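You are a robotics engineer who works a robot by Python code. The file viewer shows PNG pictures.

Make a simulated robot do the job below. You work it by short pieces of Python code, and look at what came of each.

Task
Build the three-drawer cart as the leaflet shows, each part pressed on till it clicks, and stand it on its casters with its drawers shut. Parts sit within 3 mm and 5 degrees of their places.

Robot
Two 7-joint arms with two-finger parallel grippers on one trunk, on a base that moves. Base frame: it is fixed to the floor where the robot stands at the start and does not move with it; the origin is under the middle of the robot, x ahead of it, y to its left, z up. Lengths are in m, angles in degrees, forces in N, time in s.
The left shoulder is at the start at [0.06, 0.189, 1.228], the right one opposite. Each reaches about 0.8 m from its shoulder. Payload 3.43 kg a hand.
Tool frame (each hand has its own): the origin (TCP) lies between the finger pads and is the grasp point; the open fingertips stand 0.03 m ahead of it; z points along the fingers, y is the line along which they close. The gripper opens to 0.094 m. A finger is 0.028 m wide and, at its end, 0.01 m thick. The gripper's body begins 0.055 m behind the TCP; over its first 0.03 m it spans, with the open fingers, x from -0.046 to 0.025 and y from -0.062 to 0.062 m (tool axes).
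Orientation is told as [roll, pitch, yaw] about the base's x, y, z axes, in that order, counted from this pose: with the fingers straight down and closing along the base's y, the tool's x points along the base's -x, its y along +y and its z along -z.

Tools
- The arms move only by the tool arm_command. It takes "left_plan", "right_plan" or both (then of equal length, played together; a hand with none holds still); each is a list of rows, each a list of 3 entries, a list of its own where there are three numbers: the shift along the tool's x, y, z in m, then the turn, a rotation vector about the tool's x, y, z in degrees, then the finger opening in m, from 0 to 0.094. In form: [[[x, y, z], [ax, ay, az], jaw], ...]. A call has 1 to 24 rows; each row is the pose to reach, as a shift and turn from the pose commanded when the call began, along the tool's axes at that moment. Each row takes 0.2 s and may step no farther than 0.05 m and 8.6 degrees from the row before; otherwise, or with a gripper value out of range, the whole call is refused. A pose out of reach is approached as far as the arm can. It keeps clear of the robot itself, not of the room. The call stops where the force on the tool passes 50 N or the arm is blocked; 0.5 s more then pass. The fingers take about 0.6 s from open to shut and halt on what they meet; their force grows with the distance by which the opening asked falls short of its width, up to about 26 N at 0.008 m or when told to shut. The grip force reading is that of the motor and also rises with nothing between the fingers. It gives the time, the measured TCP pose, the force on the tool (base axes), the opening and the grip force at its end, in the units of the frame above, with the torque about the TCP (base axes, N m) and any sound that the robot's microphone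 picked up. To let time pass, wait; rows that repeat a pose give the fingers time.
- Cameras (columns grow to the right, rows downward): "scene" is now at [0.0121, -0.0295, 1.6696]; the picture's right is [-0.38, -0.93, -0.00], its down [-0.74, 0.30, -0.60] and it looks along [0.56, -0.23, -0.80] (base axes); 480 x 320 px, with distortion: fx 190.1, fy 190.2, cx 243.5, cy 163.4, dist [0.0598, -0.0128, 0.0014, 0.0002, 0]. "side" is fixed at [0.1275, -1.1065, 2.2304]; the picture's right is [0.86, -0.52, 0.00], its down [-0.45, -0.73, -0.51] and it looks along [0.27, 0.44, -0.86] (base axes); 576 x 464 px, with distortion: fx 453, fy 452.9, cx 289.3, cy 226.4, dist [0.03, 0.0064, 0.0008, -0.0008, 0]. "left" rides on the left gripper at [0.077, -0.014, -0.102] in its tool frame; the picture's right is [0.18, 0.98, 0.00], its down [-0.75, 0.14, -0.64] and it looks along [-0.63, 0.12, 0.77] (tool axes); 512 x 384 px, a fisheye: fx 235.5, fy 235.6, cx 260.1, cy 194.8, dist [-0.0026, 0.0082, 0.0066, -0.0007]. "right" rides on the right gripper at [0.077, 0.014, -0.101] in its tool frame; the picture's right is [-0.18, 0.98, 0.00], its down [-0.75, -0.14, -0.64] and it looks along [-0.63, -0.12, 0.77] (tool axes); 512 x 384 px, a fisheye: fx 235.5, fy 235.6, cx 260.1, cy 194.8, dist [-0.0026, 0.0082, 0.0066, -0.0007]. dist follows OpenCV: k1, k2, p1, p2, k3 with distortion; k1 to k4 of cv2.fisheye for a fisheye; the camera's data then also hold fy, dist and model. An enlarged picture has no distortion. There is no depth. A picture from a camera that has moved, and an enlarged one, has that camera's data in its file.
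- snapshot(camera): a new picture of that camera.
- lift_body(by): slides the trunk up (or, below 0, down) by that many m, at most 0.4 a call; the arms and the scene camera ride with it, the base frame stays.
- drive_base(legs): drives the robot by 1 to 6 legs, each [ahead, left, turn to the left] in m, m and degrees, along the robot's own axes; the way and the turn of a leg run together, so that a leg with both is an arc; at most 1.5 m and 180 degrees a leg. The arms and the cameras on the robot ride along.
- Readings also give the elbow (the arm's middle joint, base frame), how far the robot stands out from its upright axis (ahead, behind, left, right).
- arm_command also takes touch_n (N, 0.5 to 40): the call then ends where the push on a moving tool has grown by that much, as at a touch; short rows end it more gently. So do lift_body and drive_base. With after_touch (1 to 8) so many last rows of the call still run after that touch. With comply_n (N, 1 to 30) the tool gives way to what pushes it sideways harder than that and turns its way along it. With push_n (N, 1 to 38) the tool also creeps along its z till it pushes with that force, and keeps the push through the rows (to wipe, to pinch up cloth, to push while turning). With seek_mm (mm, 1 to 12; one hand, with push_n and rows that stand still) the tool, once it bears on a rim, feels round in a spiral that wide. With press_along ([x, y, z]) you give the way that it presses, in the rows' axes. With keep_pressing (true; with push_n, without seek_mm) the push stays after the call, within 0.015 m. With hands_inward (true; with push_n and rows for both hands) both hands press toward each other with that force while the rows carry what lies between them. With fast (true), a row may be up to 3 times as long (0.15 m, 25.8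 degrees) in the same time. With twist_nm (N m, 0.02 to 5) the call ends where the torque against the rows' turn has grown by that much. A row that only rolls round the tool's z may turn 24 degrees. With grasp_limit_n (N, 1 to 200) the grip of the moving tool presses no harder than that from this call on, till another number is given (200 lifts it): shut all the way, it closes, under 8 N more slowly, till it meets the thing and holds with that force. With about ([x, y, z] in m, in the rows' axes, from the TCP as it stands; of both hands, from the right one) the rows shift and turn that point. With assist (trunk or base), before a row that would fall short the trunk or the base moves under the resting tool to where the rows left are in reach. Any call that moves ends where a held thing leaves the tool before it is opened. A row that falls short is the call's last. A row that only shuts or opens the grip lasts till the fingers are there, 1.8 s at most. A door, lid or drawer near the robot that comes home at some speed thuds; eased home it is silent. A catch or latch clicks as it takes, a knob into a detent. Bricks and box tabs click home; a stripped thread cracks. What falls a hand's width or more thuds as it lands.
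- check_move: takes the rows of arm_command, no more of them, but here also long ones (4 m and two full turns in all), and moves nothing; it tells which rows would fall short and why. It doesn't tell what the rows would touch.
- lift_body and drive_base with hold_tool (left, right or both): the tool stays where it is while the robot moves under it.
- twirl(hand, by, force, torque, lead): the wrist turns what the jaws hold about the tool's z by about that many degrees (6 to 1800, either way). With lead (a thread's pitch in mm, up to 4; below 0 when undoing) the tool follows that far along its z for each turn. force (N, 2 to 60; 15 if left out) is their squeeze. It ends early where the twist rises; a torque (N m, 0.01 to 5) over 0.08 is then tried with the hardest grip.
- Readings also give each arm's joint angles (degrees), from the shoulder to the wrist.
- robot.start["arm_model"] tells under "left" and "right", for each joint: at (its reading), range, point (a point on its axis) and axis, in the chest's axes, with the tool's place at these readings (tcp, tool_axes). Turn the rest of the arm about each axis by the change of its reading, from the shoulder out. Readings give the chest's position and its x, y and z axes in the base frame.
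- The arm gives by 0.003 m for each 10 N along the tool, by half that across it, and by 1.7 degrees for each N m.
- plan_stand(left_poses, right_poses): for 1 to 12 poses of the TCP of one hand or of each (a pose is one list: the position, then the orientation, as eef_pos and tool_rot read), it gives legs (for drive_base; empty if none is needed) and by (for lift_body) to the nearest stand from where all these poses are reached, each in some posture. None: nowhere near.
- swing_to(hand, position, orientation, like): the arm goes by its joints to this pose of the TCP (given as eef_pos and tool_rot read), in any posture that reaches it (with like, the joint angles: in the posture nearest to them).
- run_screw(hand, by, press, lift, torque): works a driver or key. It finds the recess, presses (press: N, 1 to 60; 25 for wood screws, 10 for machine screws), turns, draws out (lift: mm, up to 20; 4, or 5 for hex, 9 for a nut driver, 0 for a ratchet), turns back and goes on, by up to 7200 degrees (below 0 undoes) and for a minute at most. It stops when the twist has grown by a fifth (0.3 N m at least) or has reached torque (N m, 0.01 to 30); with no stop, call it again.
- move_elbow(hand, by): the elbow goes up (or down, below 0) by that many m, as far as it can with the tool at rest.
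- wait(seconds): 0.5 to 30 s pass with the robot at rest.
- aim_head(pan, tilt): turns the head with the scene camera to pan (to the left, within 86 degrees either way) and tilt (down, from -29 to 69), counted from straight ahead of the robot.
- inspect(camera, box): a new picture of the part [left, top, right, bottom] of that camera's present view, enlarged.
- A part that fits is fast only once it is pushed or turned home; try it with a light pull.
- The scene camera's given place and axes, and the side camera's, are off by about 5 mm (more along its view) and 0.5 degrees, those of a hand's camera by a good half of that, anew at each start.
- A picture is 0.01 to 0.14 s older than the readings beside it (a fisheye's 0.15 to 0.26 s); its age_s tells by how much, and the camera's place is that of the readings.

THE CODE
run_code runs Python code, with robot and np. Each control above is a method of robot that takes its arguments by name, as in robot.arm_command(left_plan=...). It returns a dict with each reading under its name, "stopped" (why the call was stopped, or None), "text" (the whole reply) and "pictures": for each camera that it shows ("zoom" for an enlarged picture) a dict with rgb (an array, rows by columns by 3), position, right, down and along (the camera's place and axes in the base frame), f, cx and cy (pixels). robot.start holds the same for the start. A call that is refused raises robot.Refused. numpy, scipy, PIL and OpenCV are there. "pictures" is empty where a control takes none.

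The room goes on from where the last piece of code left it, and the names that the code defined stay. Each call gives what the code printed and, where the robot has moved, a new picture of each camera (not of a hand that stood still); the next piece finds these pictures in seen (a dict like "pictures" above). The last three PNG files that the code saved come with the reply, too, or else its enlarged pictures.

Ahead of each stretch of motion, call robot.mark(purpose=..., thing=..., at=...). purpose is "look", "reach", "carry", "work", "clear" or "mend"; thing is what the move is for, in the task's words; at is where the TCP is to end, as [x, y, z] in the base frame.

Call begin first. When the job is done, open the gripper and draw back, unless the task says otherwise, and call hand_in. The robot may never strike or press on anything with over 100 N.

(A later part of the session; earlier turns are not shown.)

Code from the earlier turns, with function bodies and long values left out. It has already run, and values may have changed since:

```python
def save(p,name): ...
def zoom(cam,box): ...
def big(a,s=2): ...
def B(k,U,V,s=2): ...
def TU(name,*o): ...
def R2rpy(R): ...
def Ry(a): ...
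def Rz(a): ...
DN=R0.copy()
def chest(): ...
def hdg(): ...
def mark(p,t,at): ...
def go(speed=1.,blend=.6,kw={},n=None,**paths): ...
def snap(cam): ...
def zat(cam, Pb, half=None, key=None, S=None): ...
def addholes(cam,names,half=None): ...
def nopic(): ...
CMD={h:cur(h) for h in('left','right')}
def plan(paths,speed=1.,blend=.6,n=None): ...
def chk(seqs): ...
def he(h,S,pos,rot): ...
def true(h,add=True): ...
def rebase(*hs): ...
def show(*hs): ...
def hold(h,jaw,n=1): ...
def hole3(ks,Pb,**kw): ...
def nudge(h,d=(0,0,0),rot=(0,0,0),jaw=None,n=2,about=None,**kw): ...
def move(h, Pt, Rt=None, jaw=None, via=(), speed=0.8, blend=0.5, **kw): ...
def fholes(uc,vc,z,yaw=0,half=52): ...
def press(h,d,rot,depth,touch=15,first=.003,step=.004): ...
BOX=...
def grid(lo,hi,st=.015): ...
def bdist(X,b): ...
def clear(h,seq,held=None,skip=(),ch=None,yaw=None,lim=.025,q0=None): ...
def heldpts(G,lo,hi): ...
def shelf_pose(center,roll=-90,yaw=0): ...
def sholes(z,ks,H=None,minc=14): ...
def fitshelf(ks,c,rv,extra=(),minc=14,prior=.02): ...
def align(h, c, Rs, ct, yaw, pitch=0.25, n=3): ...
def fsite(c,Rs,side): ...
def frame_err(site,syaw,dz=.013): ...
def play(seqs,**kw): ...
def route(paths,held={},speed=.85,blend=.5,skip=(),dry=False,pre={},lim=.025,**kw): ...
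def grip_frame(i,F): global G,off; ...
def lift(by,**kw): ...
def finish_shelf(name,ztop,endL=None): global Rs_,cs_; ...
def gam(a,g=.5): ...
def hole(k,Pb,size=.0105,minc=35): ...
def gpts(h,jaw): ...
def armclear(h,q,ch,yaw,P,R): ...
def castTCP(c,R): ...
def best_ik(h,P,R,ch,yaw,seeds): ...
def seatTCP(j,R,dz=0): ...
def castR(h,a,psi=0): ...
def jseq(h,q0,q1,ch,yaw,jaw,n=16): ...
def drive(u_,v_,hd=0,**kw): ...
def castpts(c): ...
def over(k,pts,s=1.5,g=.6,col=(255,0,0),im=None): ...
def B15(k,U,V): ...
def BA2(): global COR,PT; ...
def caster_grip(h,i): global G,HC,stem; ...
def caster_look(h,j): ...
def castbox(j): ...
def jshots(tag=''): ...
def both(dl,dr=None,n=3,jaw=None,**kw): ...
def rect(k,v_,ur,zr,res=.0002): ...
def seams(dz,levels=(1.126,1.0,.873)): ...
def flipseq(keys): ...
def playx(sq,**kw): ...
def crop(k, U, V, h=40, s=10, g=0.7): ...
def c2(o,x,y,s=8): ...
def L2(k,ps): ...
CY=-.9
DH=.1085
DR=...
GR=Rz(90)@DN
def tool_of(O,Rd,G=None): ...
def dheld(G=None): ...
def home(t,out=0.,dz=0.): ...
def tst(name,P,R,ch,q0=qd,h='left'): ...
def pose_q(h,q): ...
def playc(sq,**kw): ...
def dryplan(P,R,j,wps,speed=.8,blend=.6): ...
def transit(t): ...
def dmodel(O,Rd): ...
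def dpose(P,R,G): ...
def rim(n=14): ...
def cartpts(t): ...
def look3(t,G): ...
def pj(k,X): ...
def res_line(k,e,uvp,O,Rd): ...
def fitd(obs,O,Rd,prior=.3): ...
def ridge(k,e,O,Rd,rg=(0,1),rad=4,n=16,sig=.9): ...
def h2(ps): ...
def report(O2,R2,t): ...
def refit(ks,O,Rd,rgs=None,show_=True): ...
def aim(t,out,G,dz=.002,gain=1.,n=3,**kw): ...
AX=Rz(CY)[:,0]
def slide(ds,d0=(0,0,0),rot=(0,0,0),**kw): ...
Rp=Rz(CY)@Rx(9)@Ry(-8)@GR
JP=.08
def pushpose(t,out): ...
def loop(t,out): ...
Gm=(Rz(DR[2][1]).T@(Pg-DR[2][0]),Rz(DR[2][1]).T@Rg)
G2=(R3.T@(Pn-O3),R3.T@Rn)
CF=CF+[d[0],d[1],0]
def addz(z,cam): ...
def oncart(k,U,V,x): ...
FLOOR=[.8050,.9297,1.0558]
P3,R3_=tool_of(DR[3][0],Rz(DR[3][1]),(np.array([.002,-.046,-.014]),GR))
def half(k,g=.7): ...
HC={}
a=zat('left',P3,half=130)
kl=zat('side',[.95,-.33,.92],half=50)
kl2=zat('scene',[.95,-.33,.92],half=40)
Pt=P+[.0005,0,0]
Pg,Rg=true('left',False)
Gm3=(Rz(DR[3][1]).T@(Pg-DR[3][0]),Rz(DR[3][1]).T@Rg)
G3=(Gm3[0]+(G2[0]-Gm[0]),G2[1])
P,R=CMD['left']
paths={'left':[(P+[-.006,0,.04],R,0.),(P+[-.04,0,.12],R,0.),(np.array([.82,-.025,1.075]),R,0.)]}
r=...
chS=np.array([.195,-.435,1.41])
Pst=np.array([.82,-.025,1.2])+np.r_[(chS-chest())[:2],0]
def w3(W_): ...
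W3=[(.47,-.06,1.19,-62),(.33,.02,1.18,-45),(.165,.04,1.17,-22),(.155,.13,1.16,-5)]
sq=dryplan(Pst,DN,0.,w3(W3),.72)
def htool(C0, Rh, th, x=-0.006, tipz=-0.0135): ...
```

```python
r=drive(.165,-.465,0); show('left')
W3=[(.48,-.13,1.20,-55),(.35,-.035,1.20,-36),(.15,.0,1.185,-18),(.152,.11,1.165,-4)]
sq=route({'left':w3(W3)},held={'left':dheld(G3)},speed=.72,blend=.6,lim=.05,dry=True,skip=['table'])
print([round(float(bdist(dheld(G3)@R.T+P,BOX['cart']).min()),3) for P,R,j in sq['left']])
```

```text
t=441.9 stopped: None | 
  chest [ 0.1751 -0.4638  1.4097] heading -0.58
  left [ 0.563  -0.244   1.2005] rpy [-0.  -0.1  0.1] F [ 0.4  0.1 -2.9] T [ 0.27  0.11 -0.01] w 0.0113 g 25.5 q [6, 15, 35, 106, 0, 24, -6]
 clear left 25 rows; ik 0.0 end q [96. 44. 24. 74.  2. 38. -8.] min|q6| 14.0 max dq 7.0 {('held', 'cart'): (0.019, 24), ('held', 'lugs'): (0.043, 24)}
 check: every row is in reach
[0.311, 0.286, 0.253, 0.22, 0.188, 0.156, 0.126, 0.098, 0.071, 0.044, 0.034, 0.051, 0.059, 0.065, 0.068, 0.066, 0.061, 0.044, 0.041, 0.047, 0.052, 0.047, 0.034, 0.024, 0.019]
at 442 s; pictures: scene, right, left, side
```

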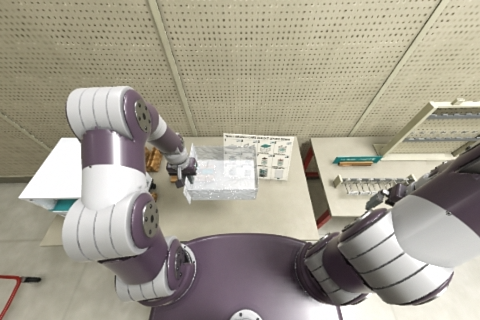

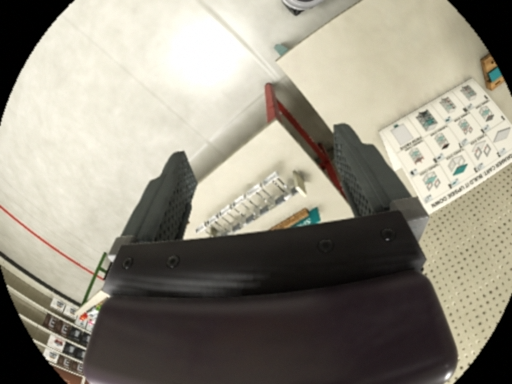

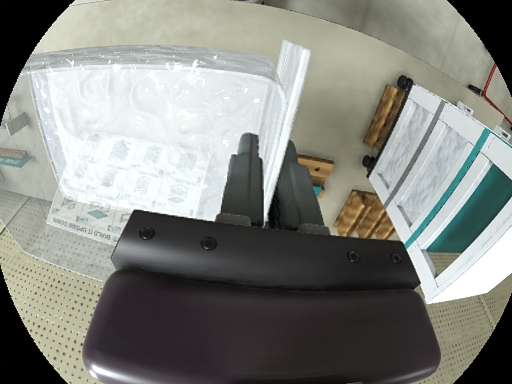

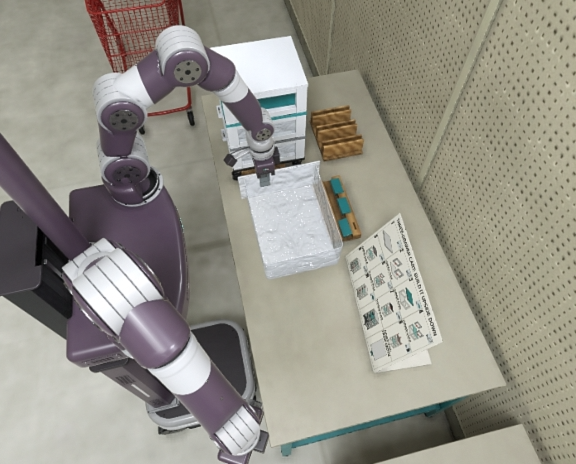

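```python
r=play(sq); show('left')
ks,O,Rd=look3(2,G3); report(O,Rd,2); O3,R3=refit(ks,O,Rd); O3,R3=refit(ks,O3,R3); report(O3,R3,2)
for k,nm in zip(ks[:2],'ab'): im=over(k,rim()@R3.T+O3,2,1.2); save(over(k,cartpts(2),2,col=(0,0,255),im=im),nm+'.png')
z=zoom('left',[0,224,40,270]); kz=addz(z,'left'); im=over(kz,rim(30)@R3.T+O3,2,.9); save(over(kz,cartpts(2),2,col=(0,0,255),im=im),'c.png')
```

```text
t=445.2 stopped: None | 
  off left [ 0.8 -2.4  1.2] [-0.25  0.02 -0.08]
t=448.5 stopped: None | 
  off left [ 0.4  1.3 -0.3] [-0.29  0.17  0.17]
  left [0.1982 0.1932 1.1548] rpy [-1.3 -0.4 89.2] F [ 0.1 -0.9 -2.6] T [-0.07  0.23 -0.02] w 0.0113 g 25.9 q [96, 44, 24, 73, 2, 38, -8]
rpy [-0.3   0.17  0.17] front bottom mid [-302.1    0.8    1.5] rear bottom L [-24.4 106.1   0.1] R [ -23.8 -102.9    1.2] rear top mid [-23.7   2.1 109.2]
  fit [ 0.63 -1.21  1.61  0.31  0.06  0.04] {'sil': (-0.5, 0.2), 'sir': (-0.2, 0.3), 'sib': (-0.2, 0.4), 'scl': (0.7, 0.2), 'scr': (0.4, 1.0), 'scb': (0.0, 0.2), 'lel': (0.3, 0.1), 'leb': (0.2, 0.2), 'ler': (-0.1, 0.5), 'lef': (1.6, 1.1)}
  fit [ 0.05 -0.06  0.12  0.01  0.04  0.01] {'sil': (-0.5, 0.3), 'sir': (-0.2, 0.4), 'sib': (-0.1, 0.4), 'scl': (0.6, 0.1), 'scr': (0.4, 1.2), 'scb': (-0.0, 0.2), 'lel': (0.4, 0.1), 'leb': (0.3, 0.1), 'ler': (-0.1, 0.6), 'lef': (1.4, 1.1)}
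rpy [0.02 0.27 0.22] front bottom mid [-301.6    0.1    3.2] rear bottom L [-24.  105.6   1.9] R [ -23.2 -103.4    1.9] rear top mid [-23.    1.1 110.4]
at 448 s; pictures: scene, left, side, a.png, b.png, c.png
```

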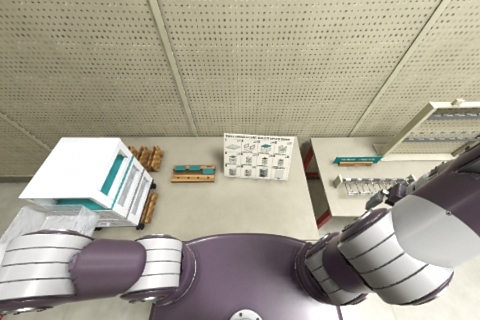

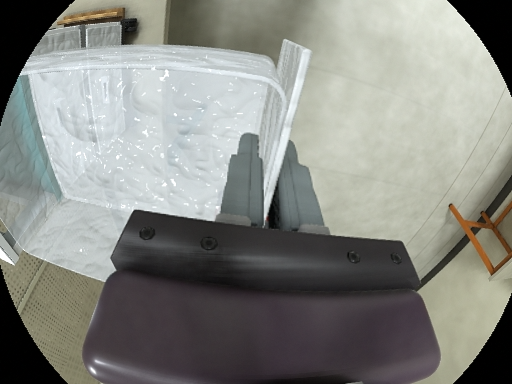

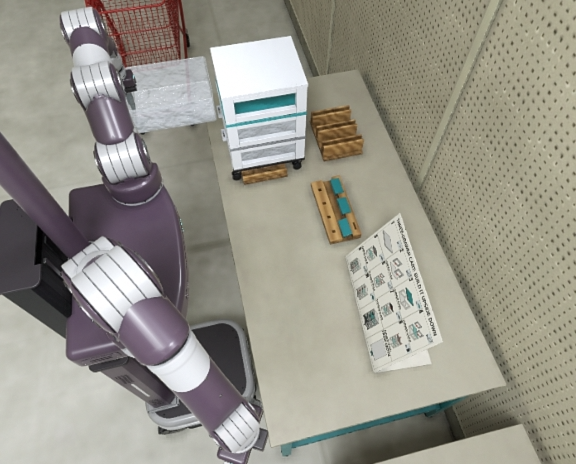

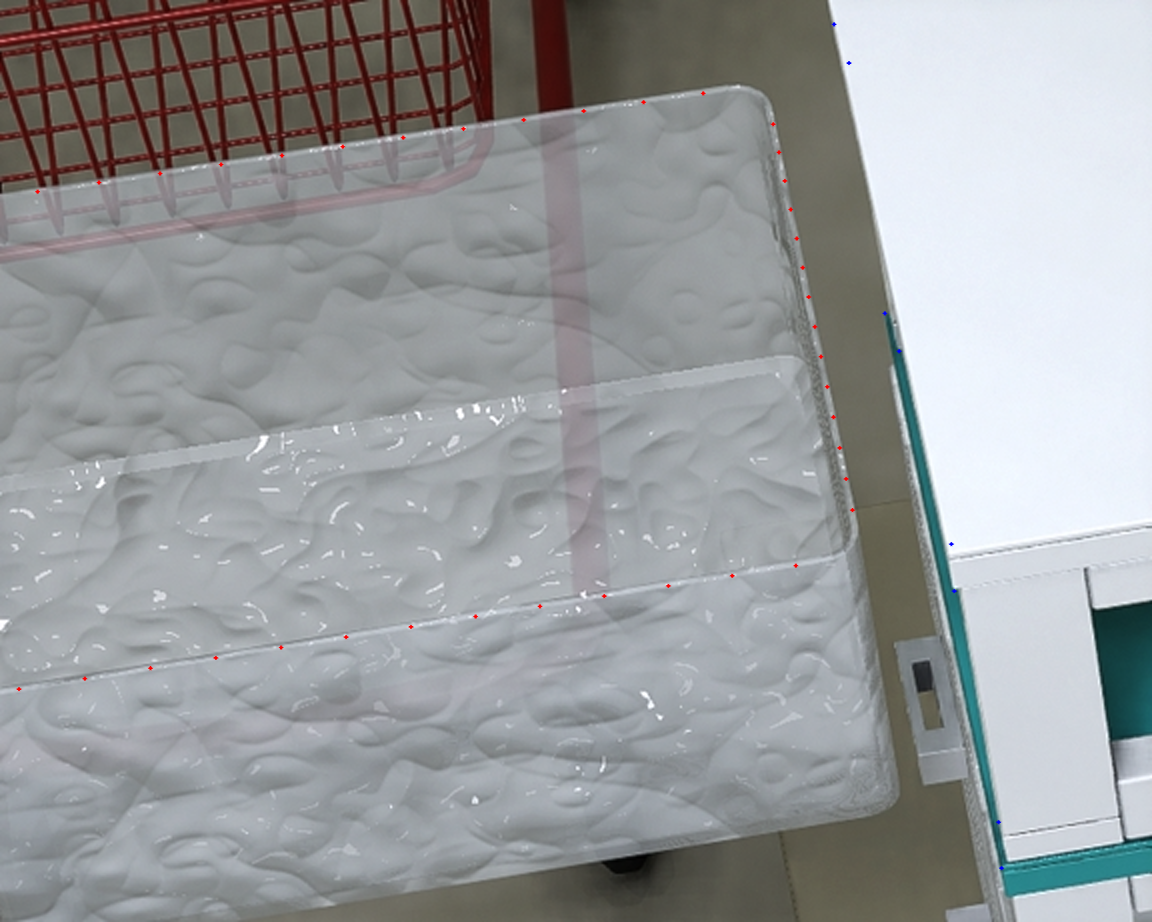

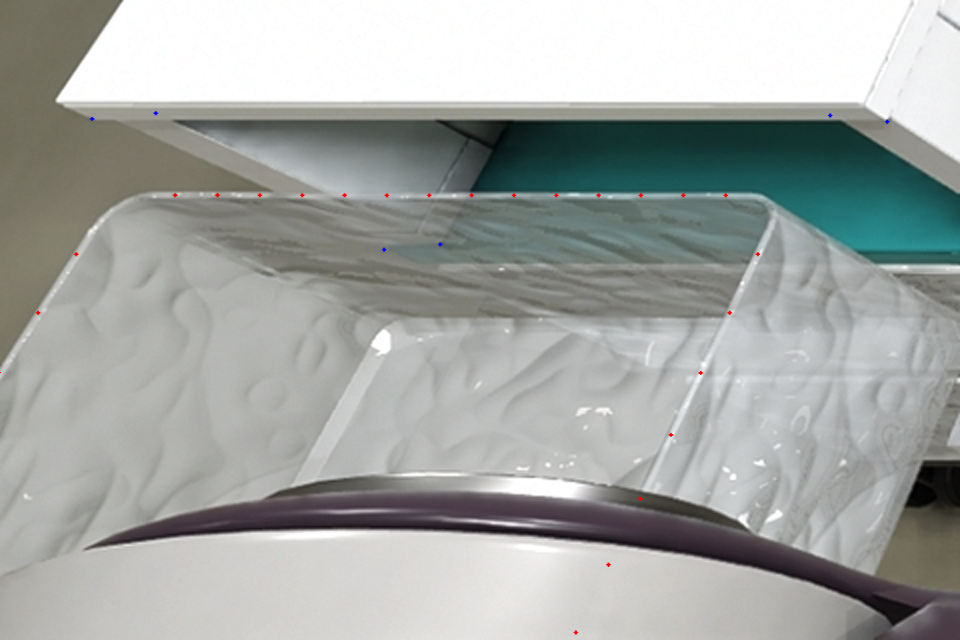

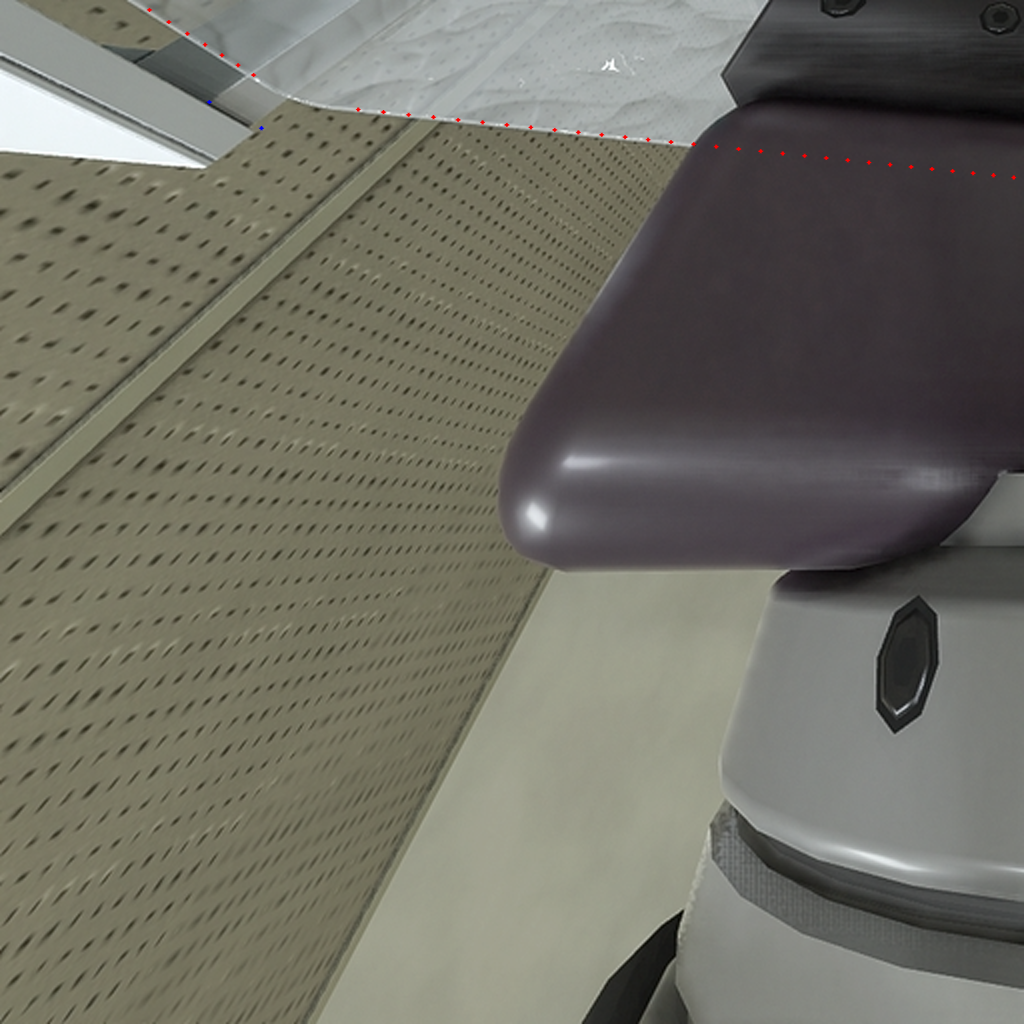

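```python
Pn,Rn=true('left',False); G3=(R3.T@(Pn-O3),R3.T@Rn); print(G3[0],R2rpy(G3[1]))
r=aim(2,.283,G3,dz=.0012,gain=1.)
z=zoom('left',[4,228,40,270]); kz=addz(z,'left'); save(big(gam(z['rgb'],.9),2),'c.png')
```

```text
[ 0.0021 -0.045  -0.0127] [-1.612  -0.3864 89.8734]
t=449.9 stopped: None | 
  off left [-0.3  2.5 -1.7] [ 0.06 -0.06 -0.18]
  left [0.2158 0.1949 1.1513] rpy [-1.7 -0.6 88.7] F [ 0.7  0.5 -2.1] T [-0.1   0.26  0.01] w 0.0113 g 26.0 q [94, 44, 25, 73, 3, 38, -7]
rpy [ 0.17 -0.12 -0.24] front bottom mid [-283.     2.3   -0.3] rear bottom L [ -4.6 105.7   0.6] R [  -5.5 -103.3    0. ] rear top mid [ -5.3   0.9 108.8]
at 450 s; pictures: scene, left, side, c.png
```

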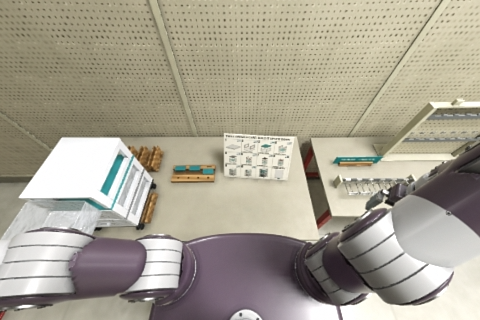

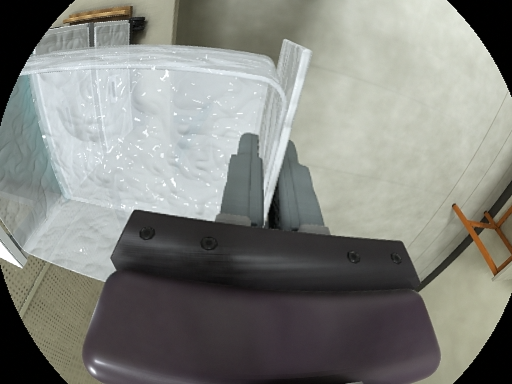

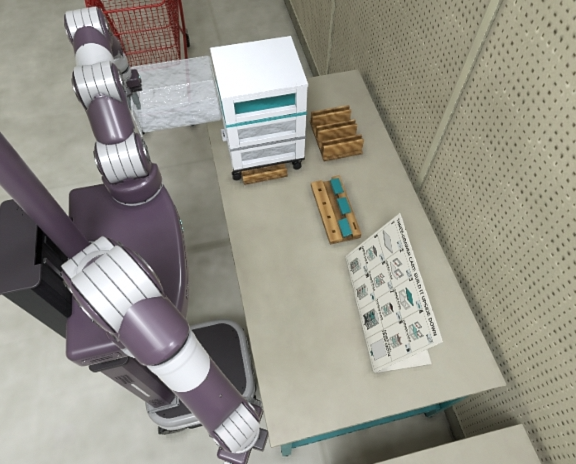

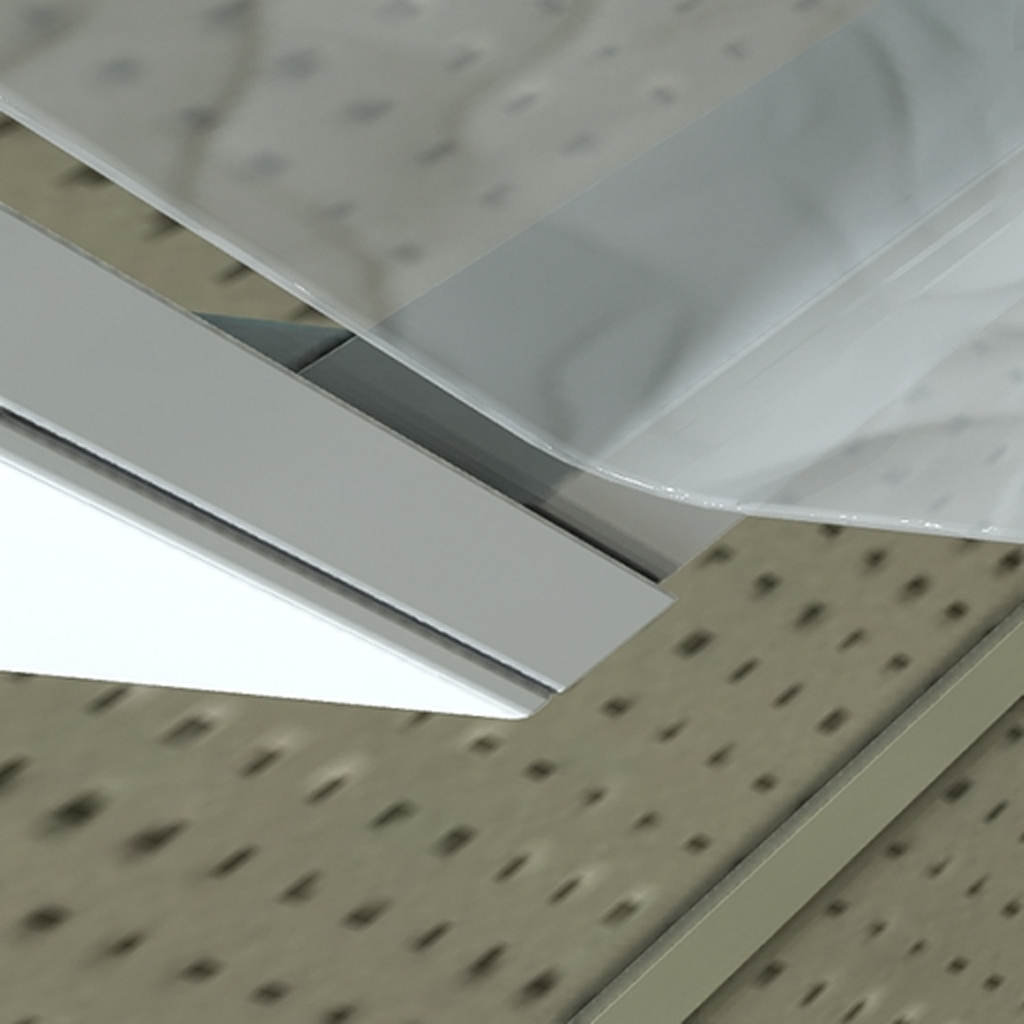

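```python
for p in[(0,201),(295,372),(678,600)]: print('top edge',oncart(kz,*p,0).round(1))
print('post inner',oncart(kz,537,506,.001).round(1),oncart(kz,660,581,.001).round(1))
for p in[(0,111),(300,298),(500,425)]: print('rim ',oncart(kz,*p,-.0048).round(1))
ks,O,Rd=look3(2,G3); O3,R3=refit(ks,O,Rd); report(O3,R3,2); nopic(); print(CMD['left'][0]-true('left',False)[0])
```

```text
top edge [  -0.    50.5 1168. ]
top edge [  -0.    77.3 1168. ]
top edge [  -0.   123.5 1168.3]
post inner [   1.   104.6 1167.2] [   1.   121.  1167.4]
rim  [  -4.8   40.9 1165.1]
rim  [  -4.8   68.  1165.2]
rim  [  -4.8   90.  1165.5]
  fit [-0.7   0.02 -0.07  0.17 -0.02  0.18] {'sil': (-0.5, 0.3), 'sir': (-0.3, 0.3), 'sib': (-0.7, 1.6), 'scl': (0.3, 0.1), 'scr': (0.2, 0.3), 'scb': (-0.1, 0.2), 'lel': (0.8, 0.1), 'leb': (0.3, 0.1), 'ler': (0.2, 0.5), 'lef': (2.0, 1.1)}
rpy [ 0.34 -0.13 -0.06] front bottom mid [-283.7    2.7   -0.3] rear bottom L [ -5.6 106.9   0.9] R [  -5.8 -102.1   -0.3] rear top mid [ -6.    1.7 108.8]
[ 0.0002 -0.0017  0.0012]
at 450 s; pictures: a.png, b.png, c.png
```

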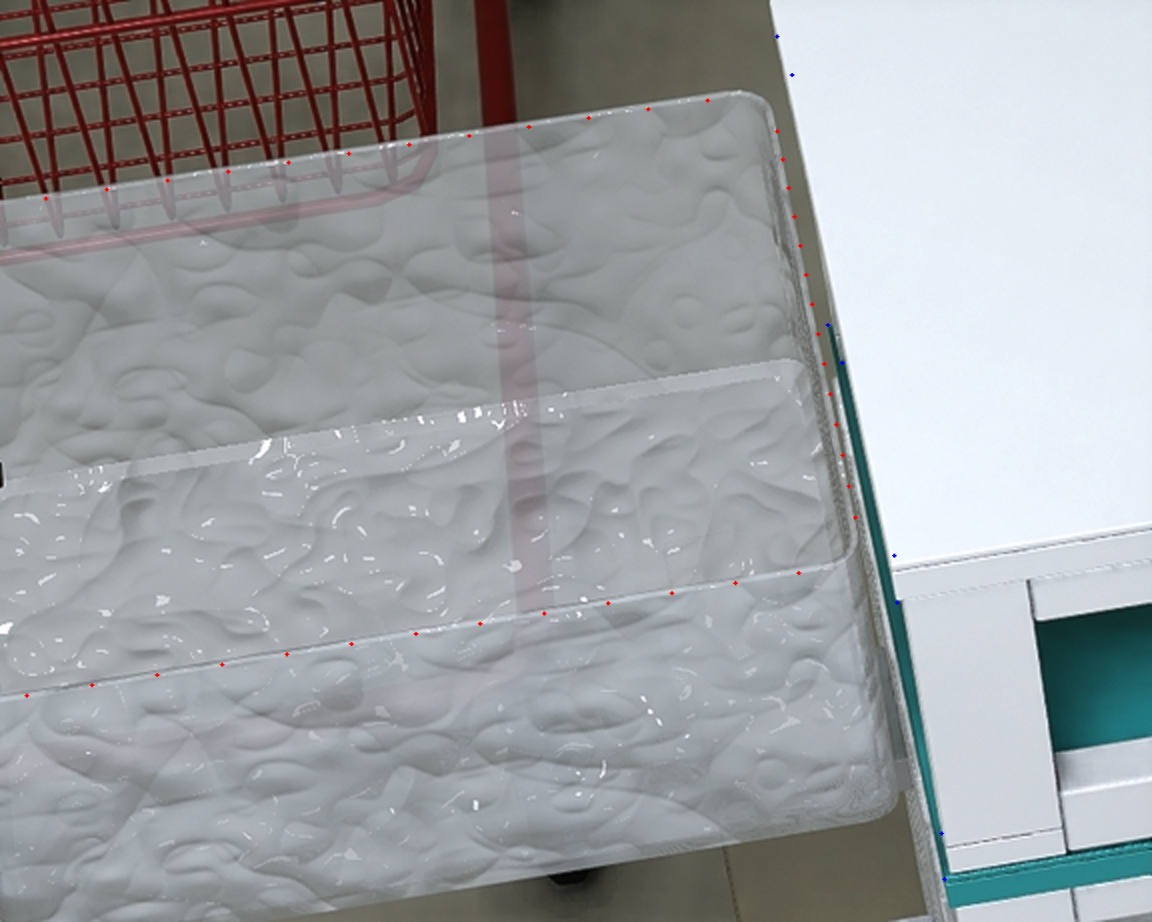

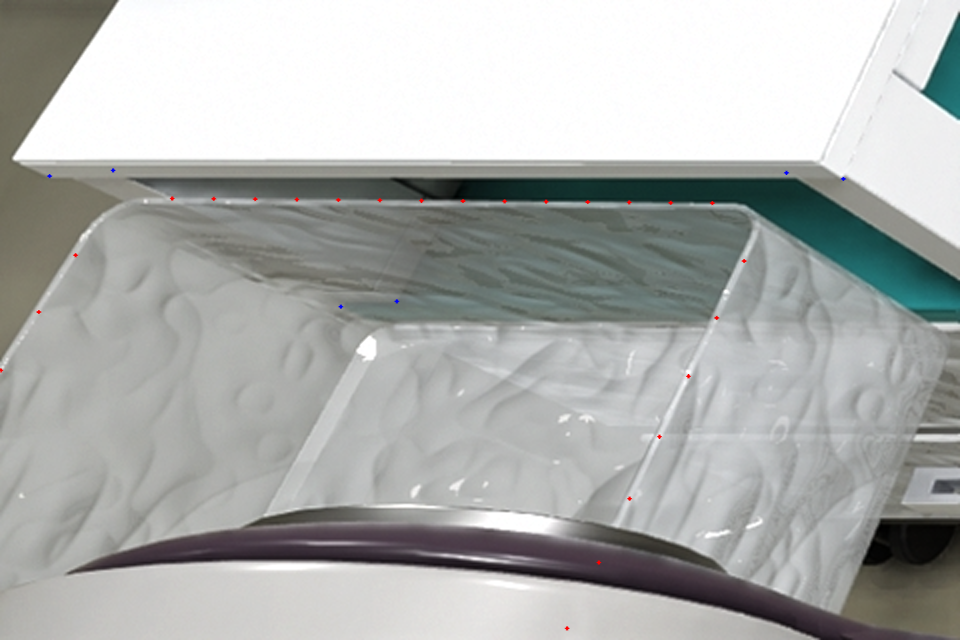

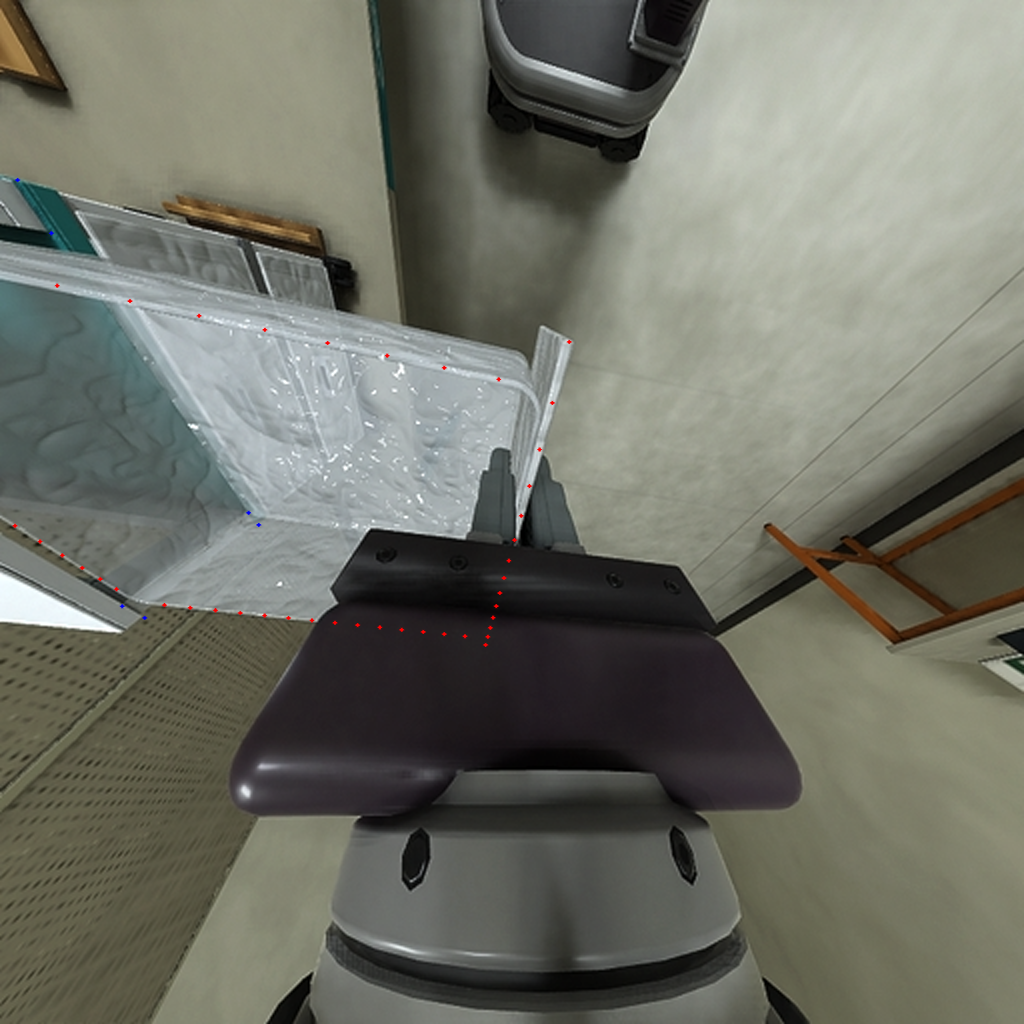

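```python
r=slide([.001,.002],[0,-.0012,.0006],(-.2,0,.05))
O,Rd=dpose(*true('left',False),G3); report(O,Rd,2)
rb=(Rz(CY).T@(O+Rd@[.278,0,-DH]-CF-[0,0,FLOOR[2]]))*1000; print(rb)
if -1.3<rb[1]<.5 and .5<rb[2]<2.6:
    r=slide([.004,.008,.012],touch_n=2.5); report(*dpose(*true('left',False),G3),2)
k=zat('side',CF+[0,-.11,1.12],half=26); save(over(k,cartpts(2),2,1.,col=(0,0,255)),'a.png')
```

```text
t=450.6 stopped: None | 
  off left [-0.6  0.2 -1.3] [ 0.06 -0.09 -0.11]
  left [0.2174 0.1922 1.1517] rpy [-1.8 -0.4 88.8] F [-0.1  0.5 -1.7] T [-0.13  0.27  0.  ] w 0.0113 g 25.7 q [94, 44, 25, 74, 3, 38, -7]
rpy [-0.02 -0.17 -0.17] front bottom mid [-281.4   -0.7    0. ] rear bottom L [ -3.  102.9   0.8] R [  -3.7 -106.1    0.9] rear top mid [ -3.7  -1.5 109.4]
[-3.3563 -1.5716  0.8738]
at 451 s; pictures: scene, side, a.png
```

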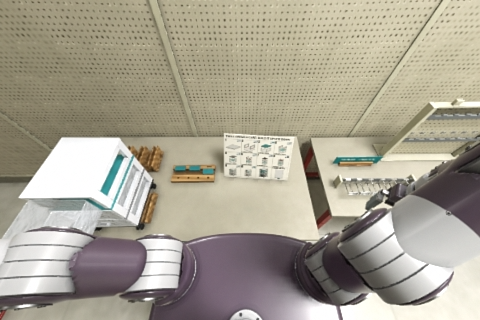

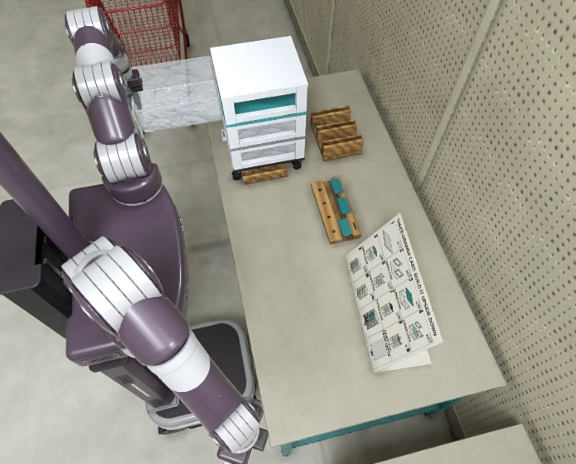

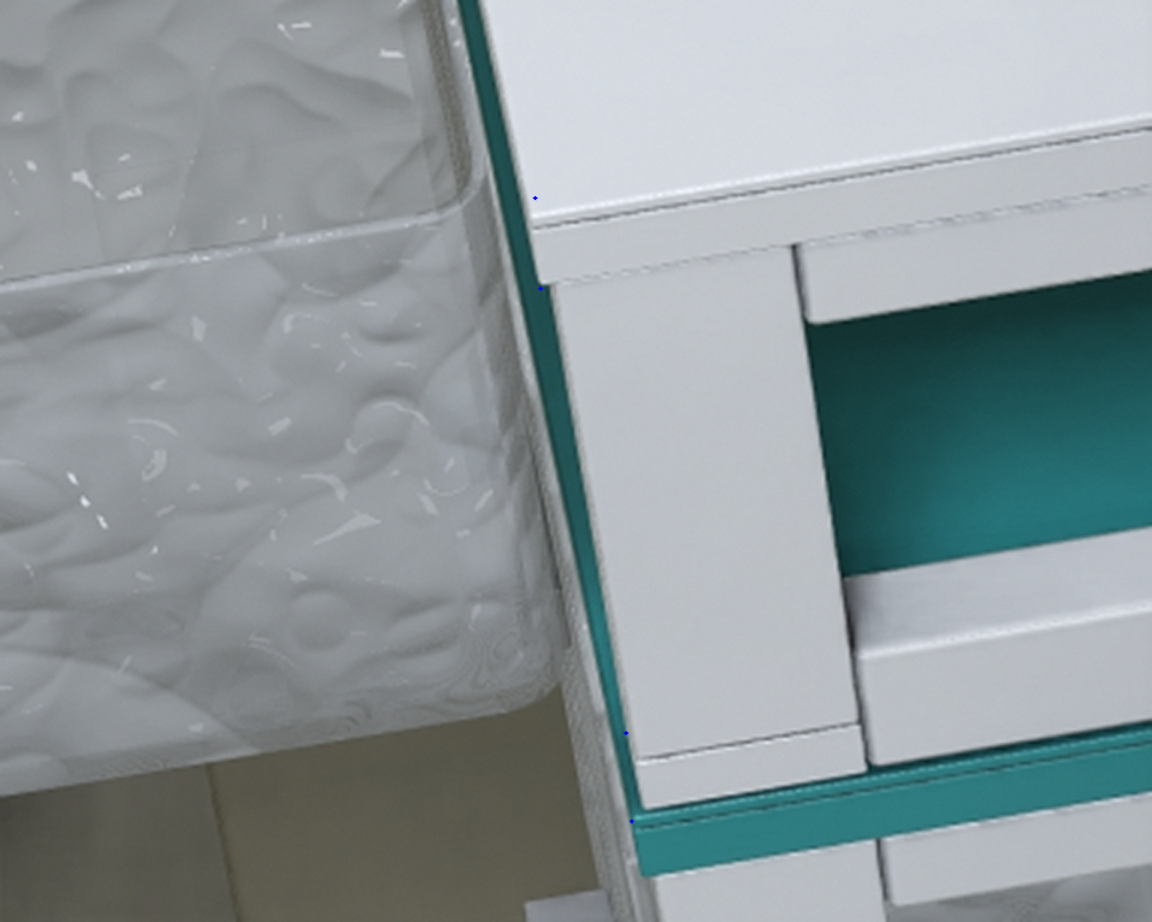

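```python
r=slide([.003,.007,.011],[0,.0004,.0003],(0,0,.05),touch_n=2.5); report(*dpose(*true('left',False),G3),2)
k=zat('side',CF+[0,-.11,1.12],half=26); save(over(k,cartpts(2),2,1.,col=(0,0,255)),'a.png')
```

```text
t=451.7 stopped: None | 
  off left [-0.3  0.3  0.2] [-0.02 -0.19 -0.14]
  left [0.2285 0.1925 1.1531] rpy [-1.9 -0.3 88.8] F [ 0.3  0.4 -2.2] T [-0.14  0.26 -0.01] w 0.0113 g 25.7 q [92, 44, 25, 74, 3, 38, -5]
rpy [-0.07 -0.3  -0.18] front bottom mid [-270.    -0.3    1.4] rear bottom L [  8.3 103.3   2.7] R [   7.6 -105.7    3. ] rear top mid [  7.4  -1.  111.3]
at 452 s; pictures: scene, left, side, a.png
```

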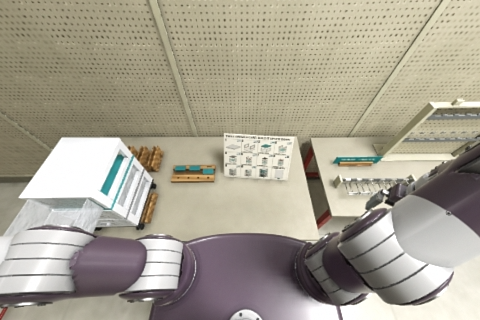

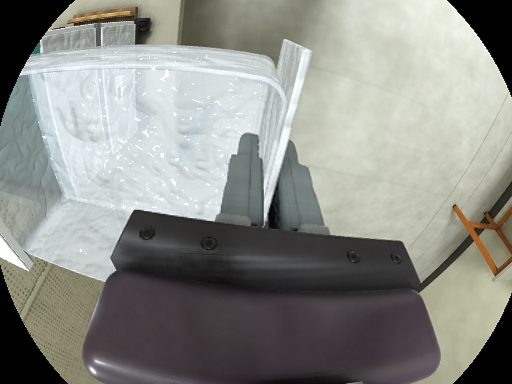

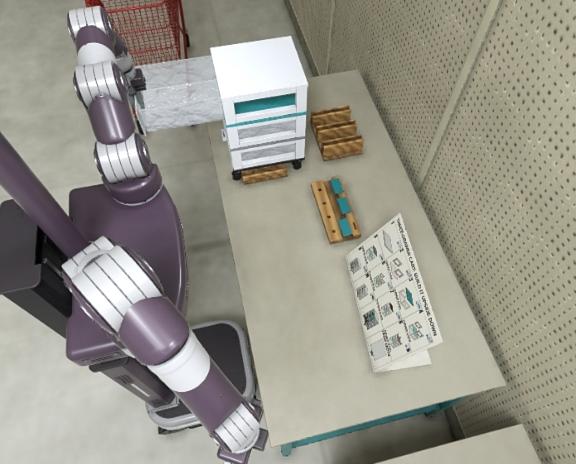

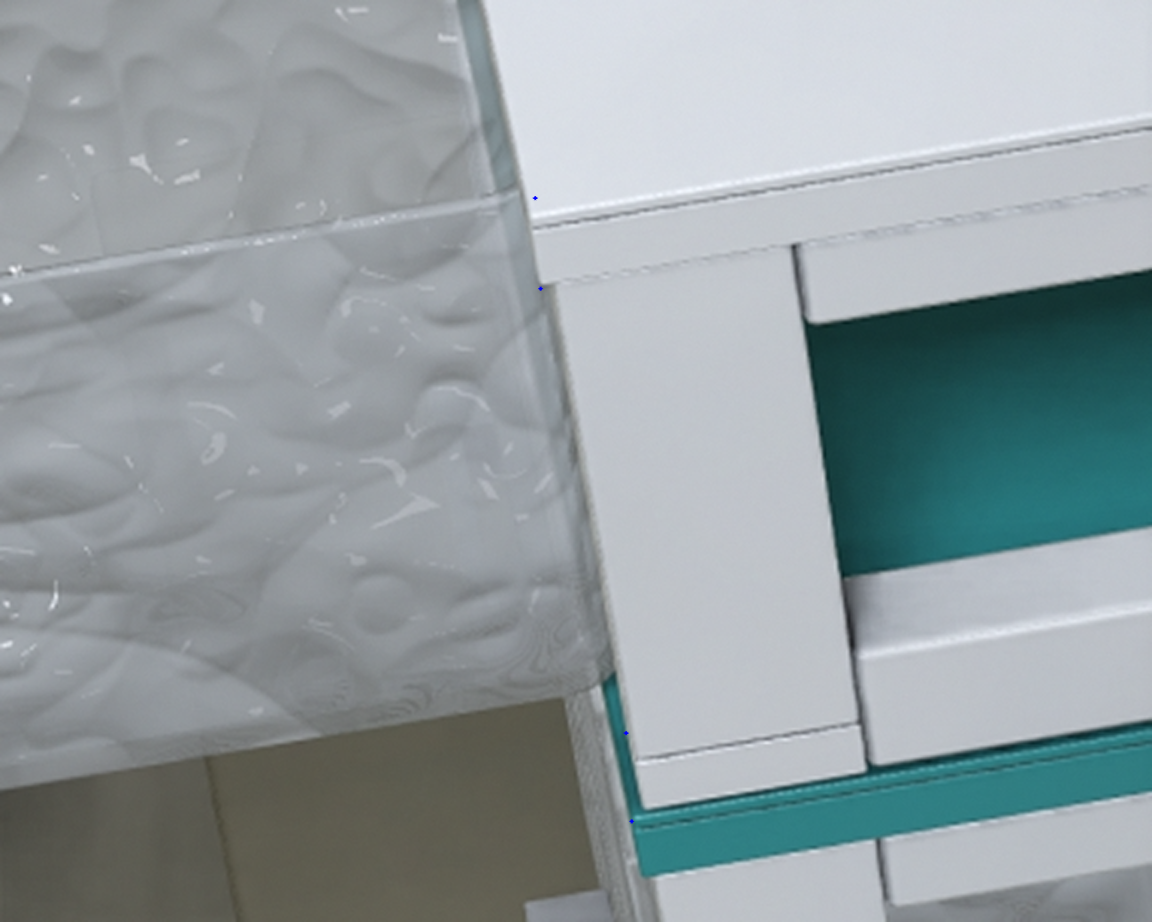

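```python
fs=np.linspace(0,1,11)[1:]
P,R=CMD['left']; sq={'left':[(P+AX*.185*f+[0,0,-.0018*f],Ry(.2*min(1,3*f))@R,0.) for f in fs]}
clear('left',sq['left'],lim=.04); assert 'every row' in chk(sq)
r=play(sq,touch_n=4.5); show('left'); report(*dpose(*true('left',False),G3),2)
k=zat('side',CF+[0,-.11,1.12],half=26); save(over(k,cartpts(2),2,1.,col=(0,0,255)),'a.png')
```

```text
clear left 10 rows; ik 0.0 end q [70. 50. 21. 67.  2. 42. 18.] min|q6| 37.0 max dq 2.0 {('body', 'cart'): (0.037, 9)}
 check: every row is in reach
t=460.1 stopped: None | 
  off left [ 0.1 -0.6  3.1] [-0.   -0.16 -0.17]
  left [0.4137 0.1888 1.1542] rpy [-1.7 -0.3 88.7] F [-0.6 -0.5 -2.4] T [-0.11  0.27 -0.05] w 0.0113 g 26.2 q [70, 49, 21, 67, 2, 42, 17]
rpy [-0.06 -0.12 -0.26] front bottom mid [-84.9  -1.    2.6] rear bottom L [193.5 102.2   3. ] R [ 192.6 -106.8    3.3] rear top mid [192.8  -2.2 111.7]
at 460 s; pictures: scene, left, side, a.png
```

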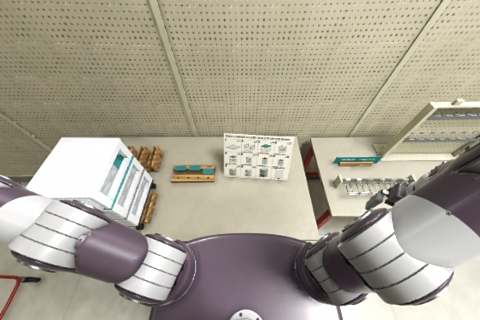

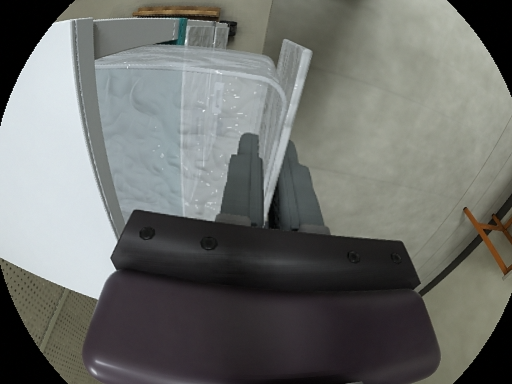

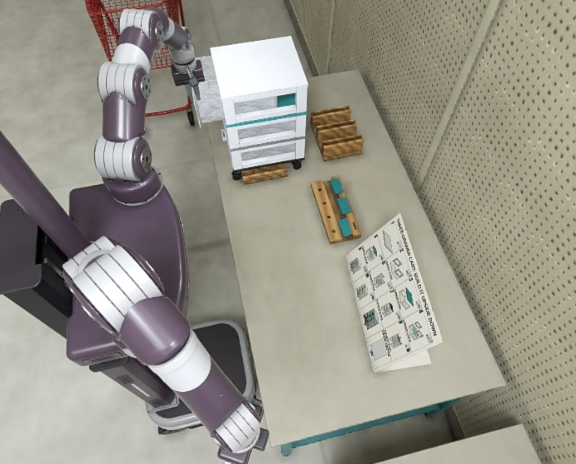

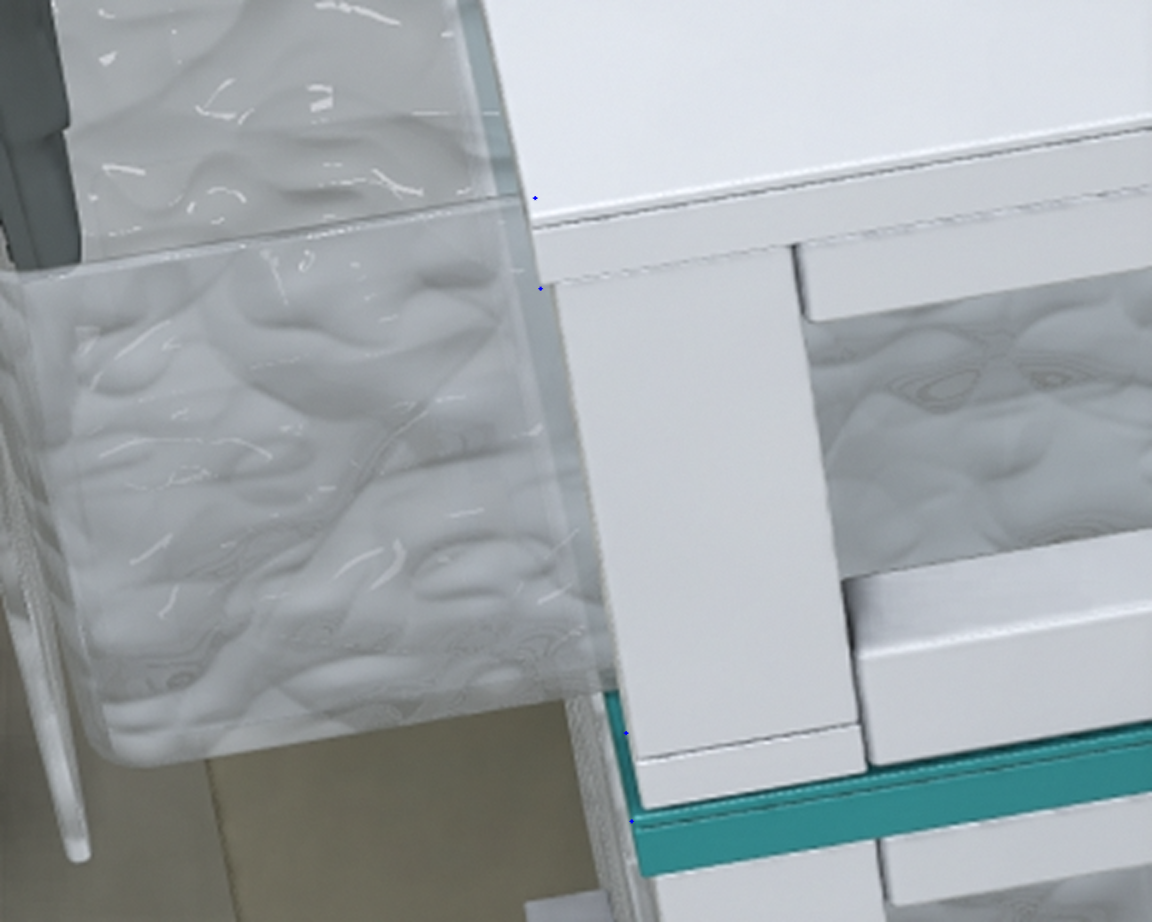

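```python
P,R=CMD['left']
r=play({'left':[(P+[0,.0004,-.0012],R,0.),(P+[0,.0004,-.0012],R,.03)]})
BOX['dout']=(home(2,.085)+[-.018,-.03,-.05],home(2,.085)+[0,.03,-.03]); BOX['dpl']=(home(2,.085)+[-.003,-.12,-DH],home(2,.085)+[.004,.12,0])
mark('work','third drawer: push it shut',pushpose(2,0))
r=route({'left':loop(2,.085)},speed=.6,blend=.35,lim=.03)
BOX.pop('dout'); BOX.pop('dpl')
P,R=CMD['left']; Pe=pushpose(2,-.001)
sq={'left':[(P+(Pe-P)*f,Rp,JP) for f in(.2,.4,.6,.78,.88,.94,.97,1.)]}; assert 'every row' in chk(sq)
r=play(sq,touch_n=4.5); show('left'); print(true('left',False)[0]-pushpose(2,0))
k=zat('side',CF+[0,-.08,1.06],half=40); save(over(k,cartpts(2),2,1.,col=(0,0,255)),'a.png')
k=zat('left',CF+[0,-.03,1.14],half=130); save(over(k,cartpts(2),2,.8,col=(0,0,255)),'b.png')
```

```text
t=460.8 stopped: None | 
  off left [ 0.9 -1.   0.6] [0.06 0.46 0.14]
 clear left 10 rows; ik 0.0 end q [83. 47. 25. 69. 14. 30. -6.] min|q6| 30.0 max dq 7.0 {('finger', 'dout'): (0.001, 0), ('finger', 'dpl'): (0.01, 1)}
 check: every row is in reach
t=463.3 stopped: None | 
  off left [-2.4  0.3 -0.2] [-0.18 -0.03  0.05]
  left [0.3252 0.2331 1.1456] rpy [-8.  -8.8 89.2] F [ 0.8  0.5 -0.1] T [0.02 0.04 0.  ] w 0.0799 g 0.0 q [83, 48, 25, 68, 14, 31, -5]
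 check: every row is in reach
t=467.8 stopped: None | 
  off left [-0.2 -0.3 -1.5] [-0.16  0.18  0.05]
  left [0.4274 0.2309 1.1443] rpy [-7.8 -8.8 89.1] F [-2.2 -0.5 -1. ] T [-0.02  0.04  0.02] w 0.0791 g 0.0 q [72, 53, 21, 63, 9, 33, 11]
[ 0.0008 -0.0003 -0.0015]
at 468 s; pictures: scene, left, side, a.png, b.png
```

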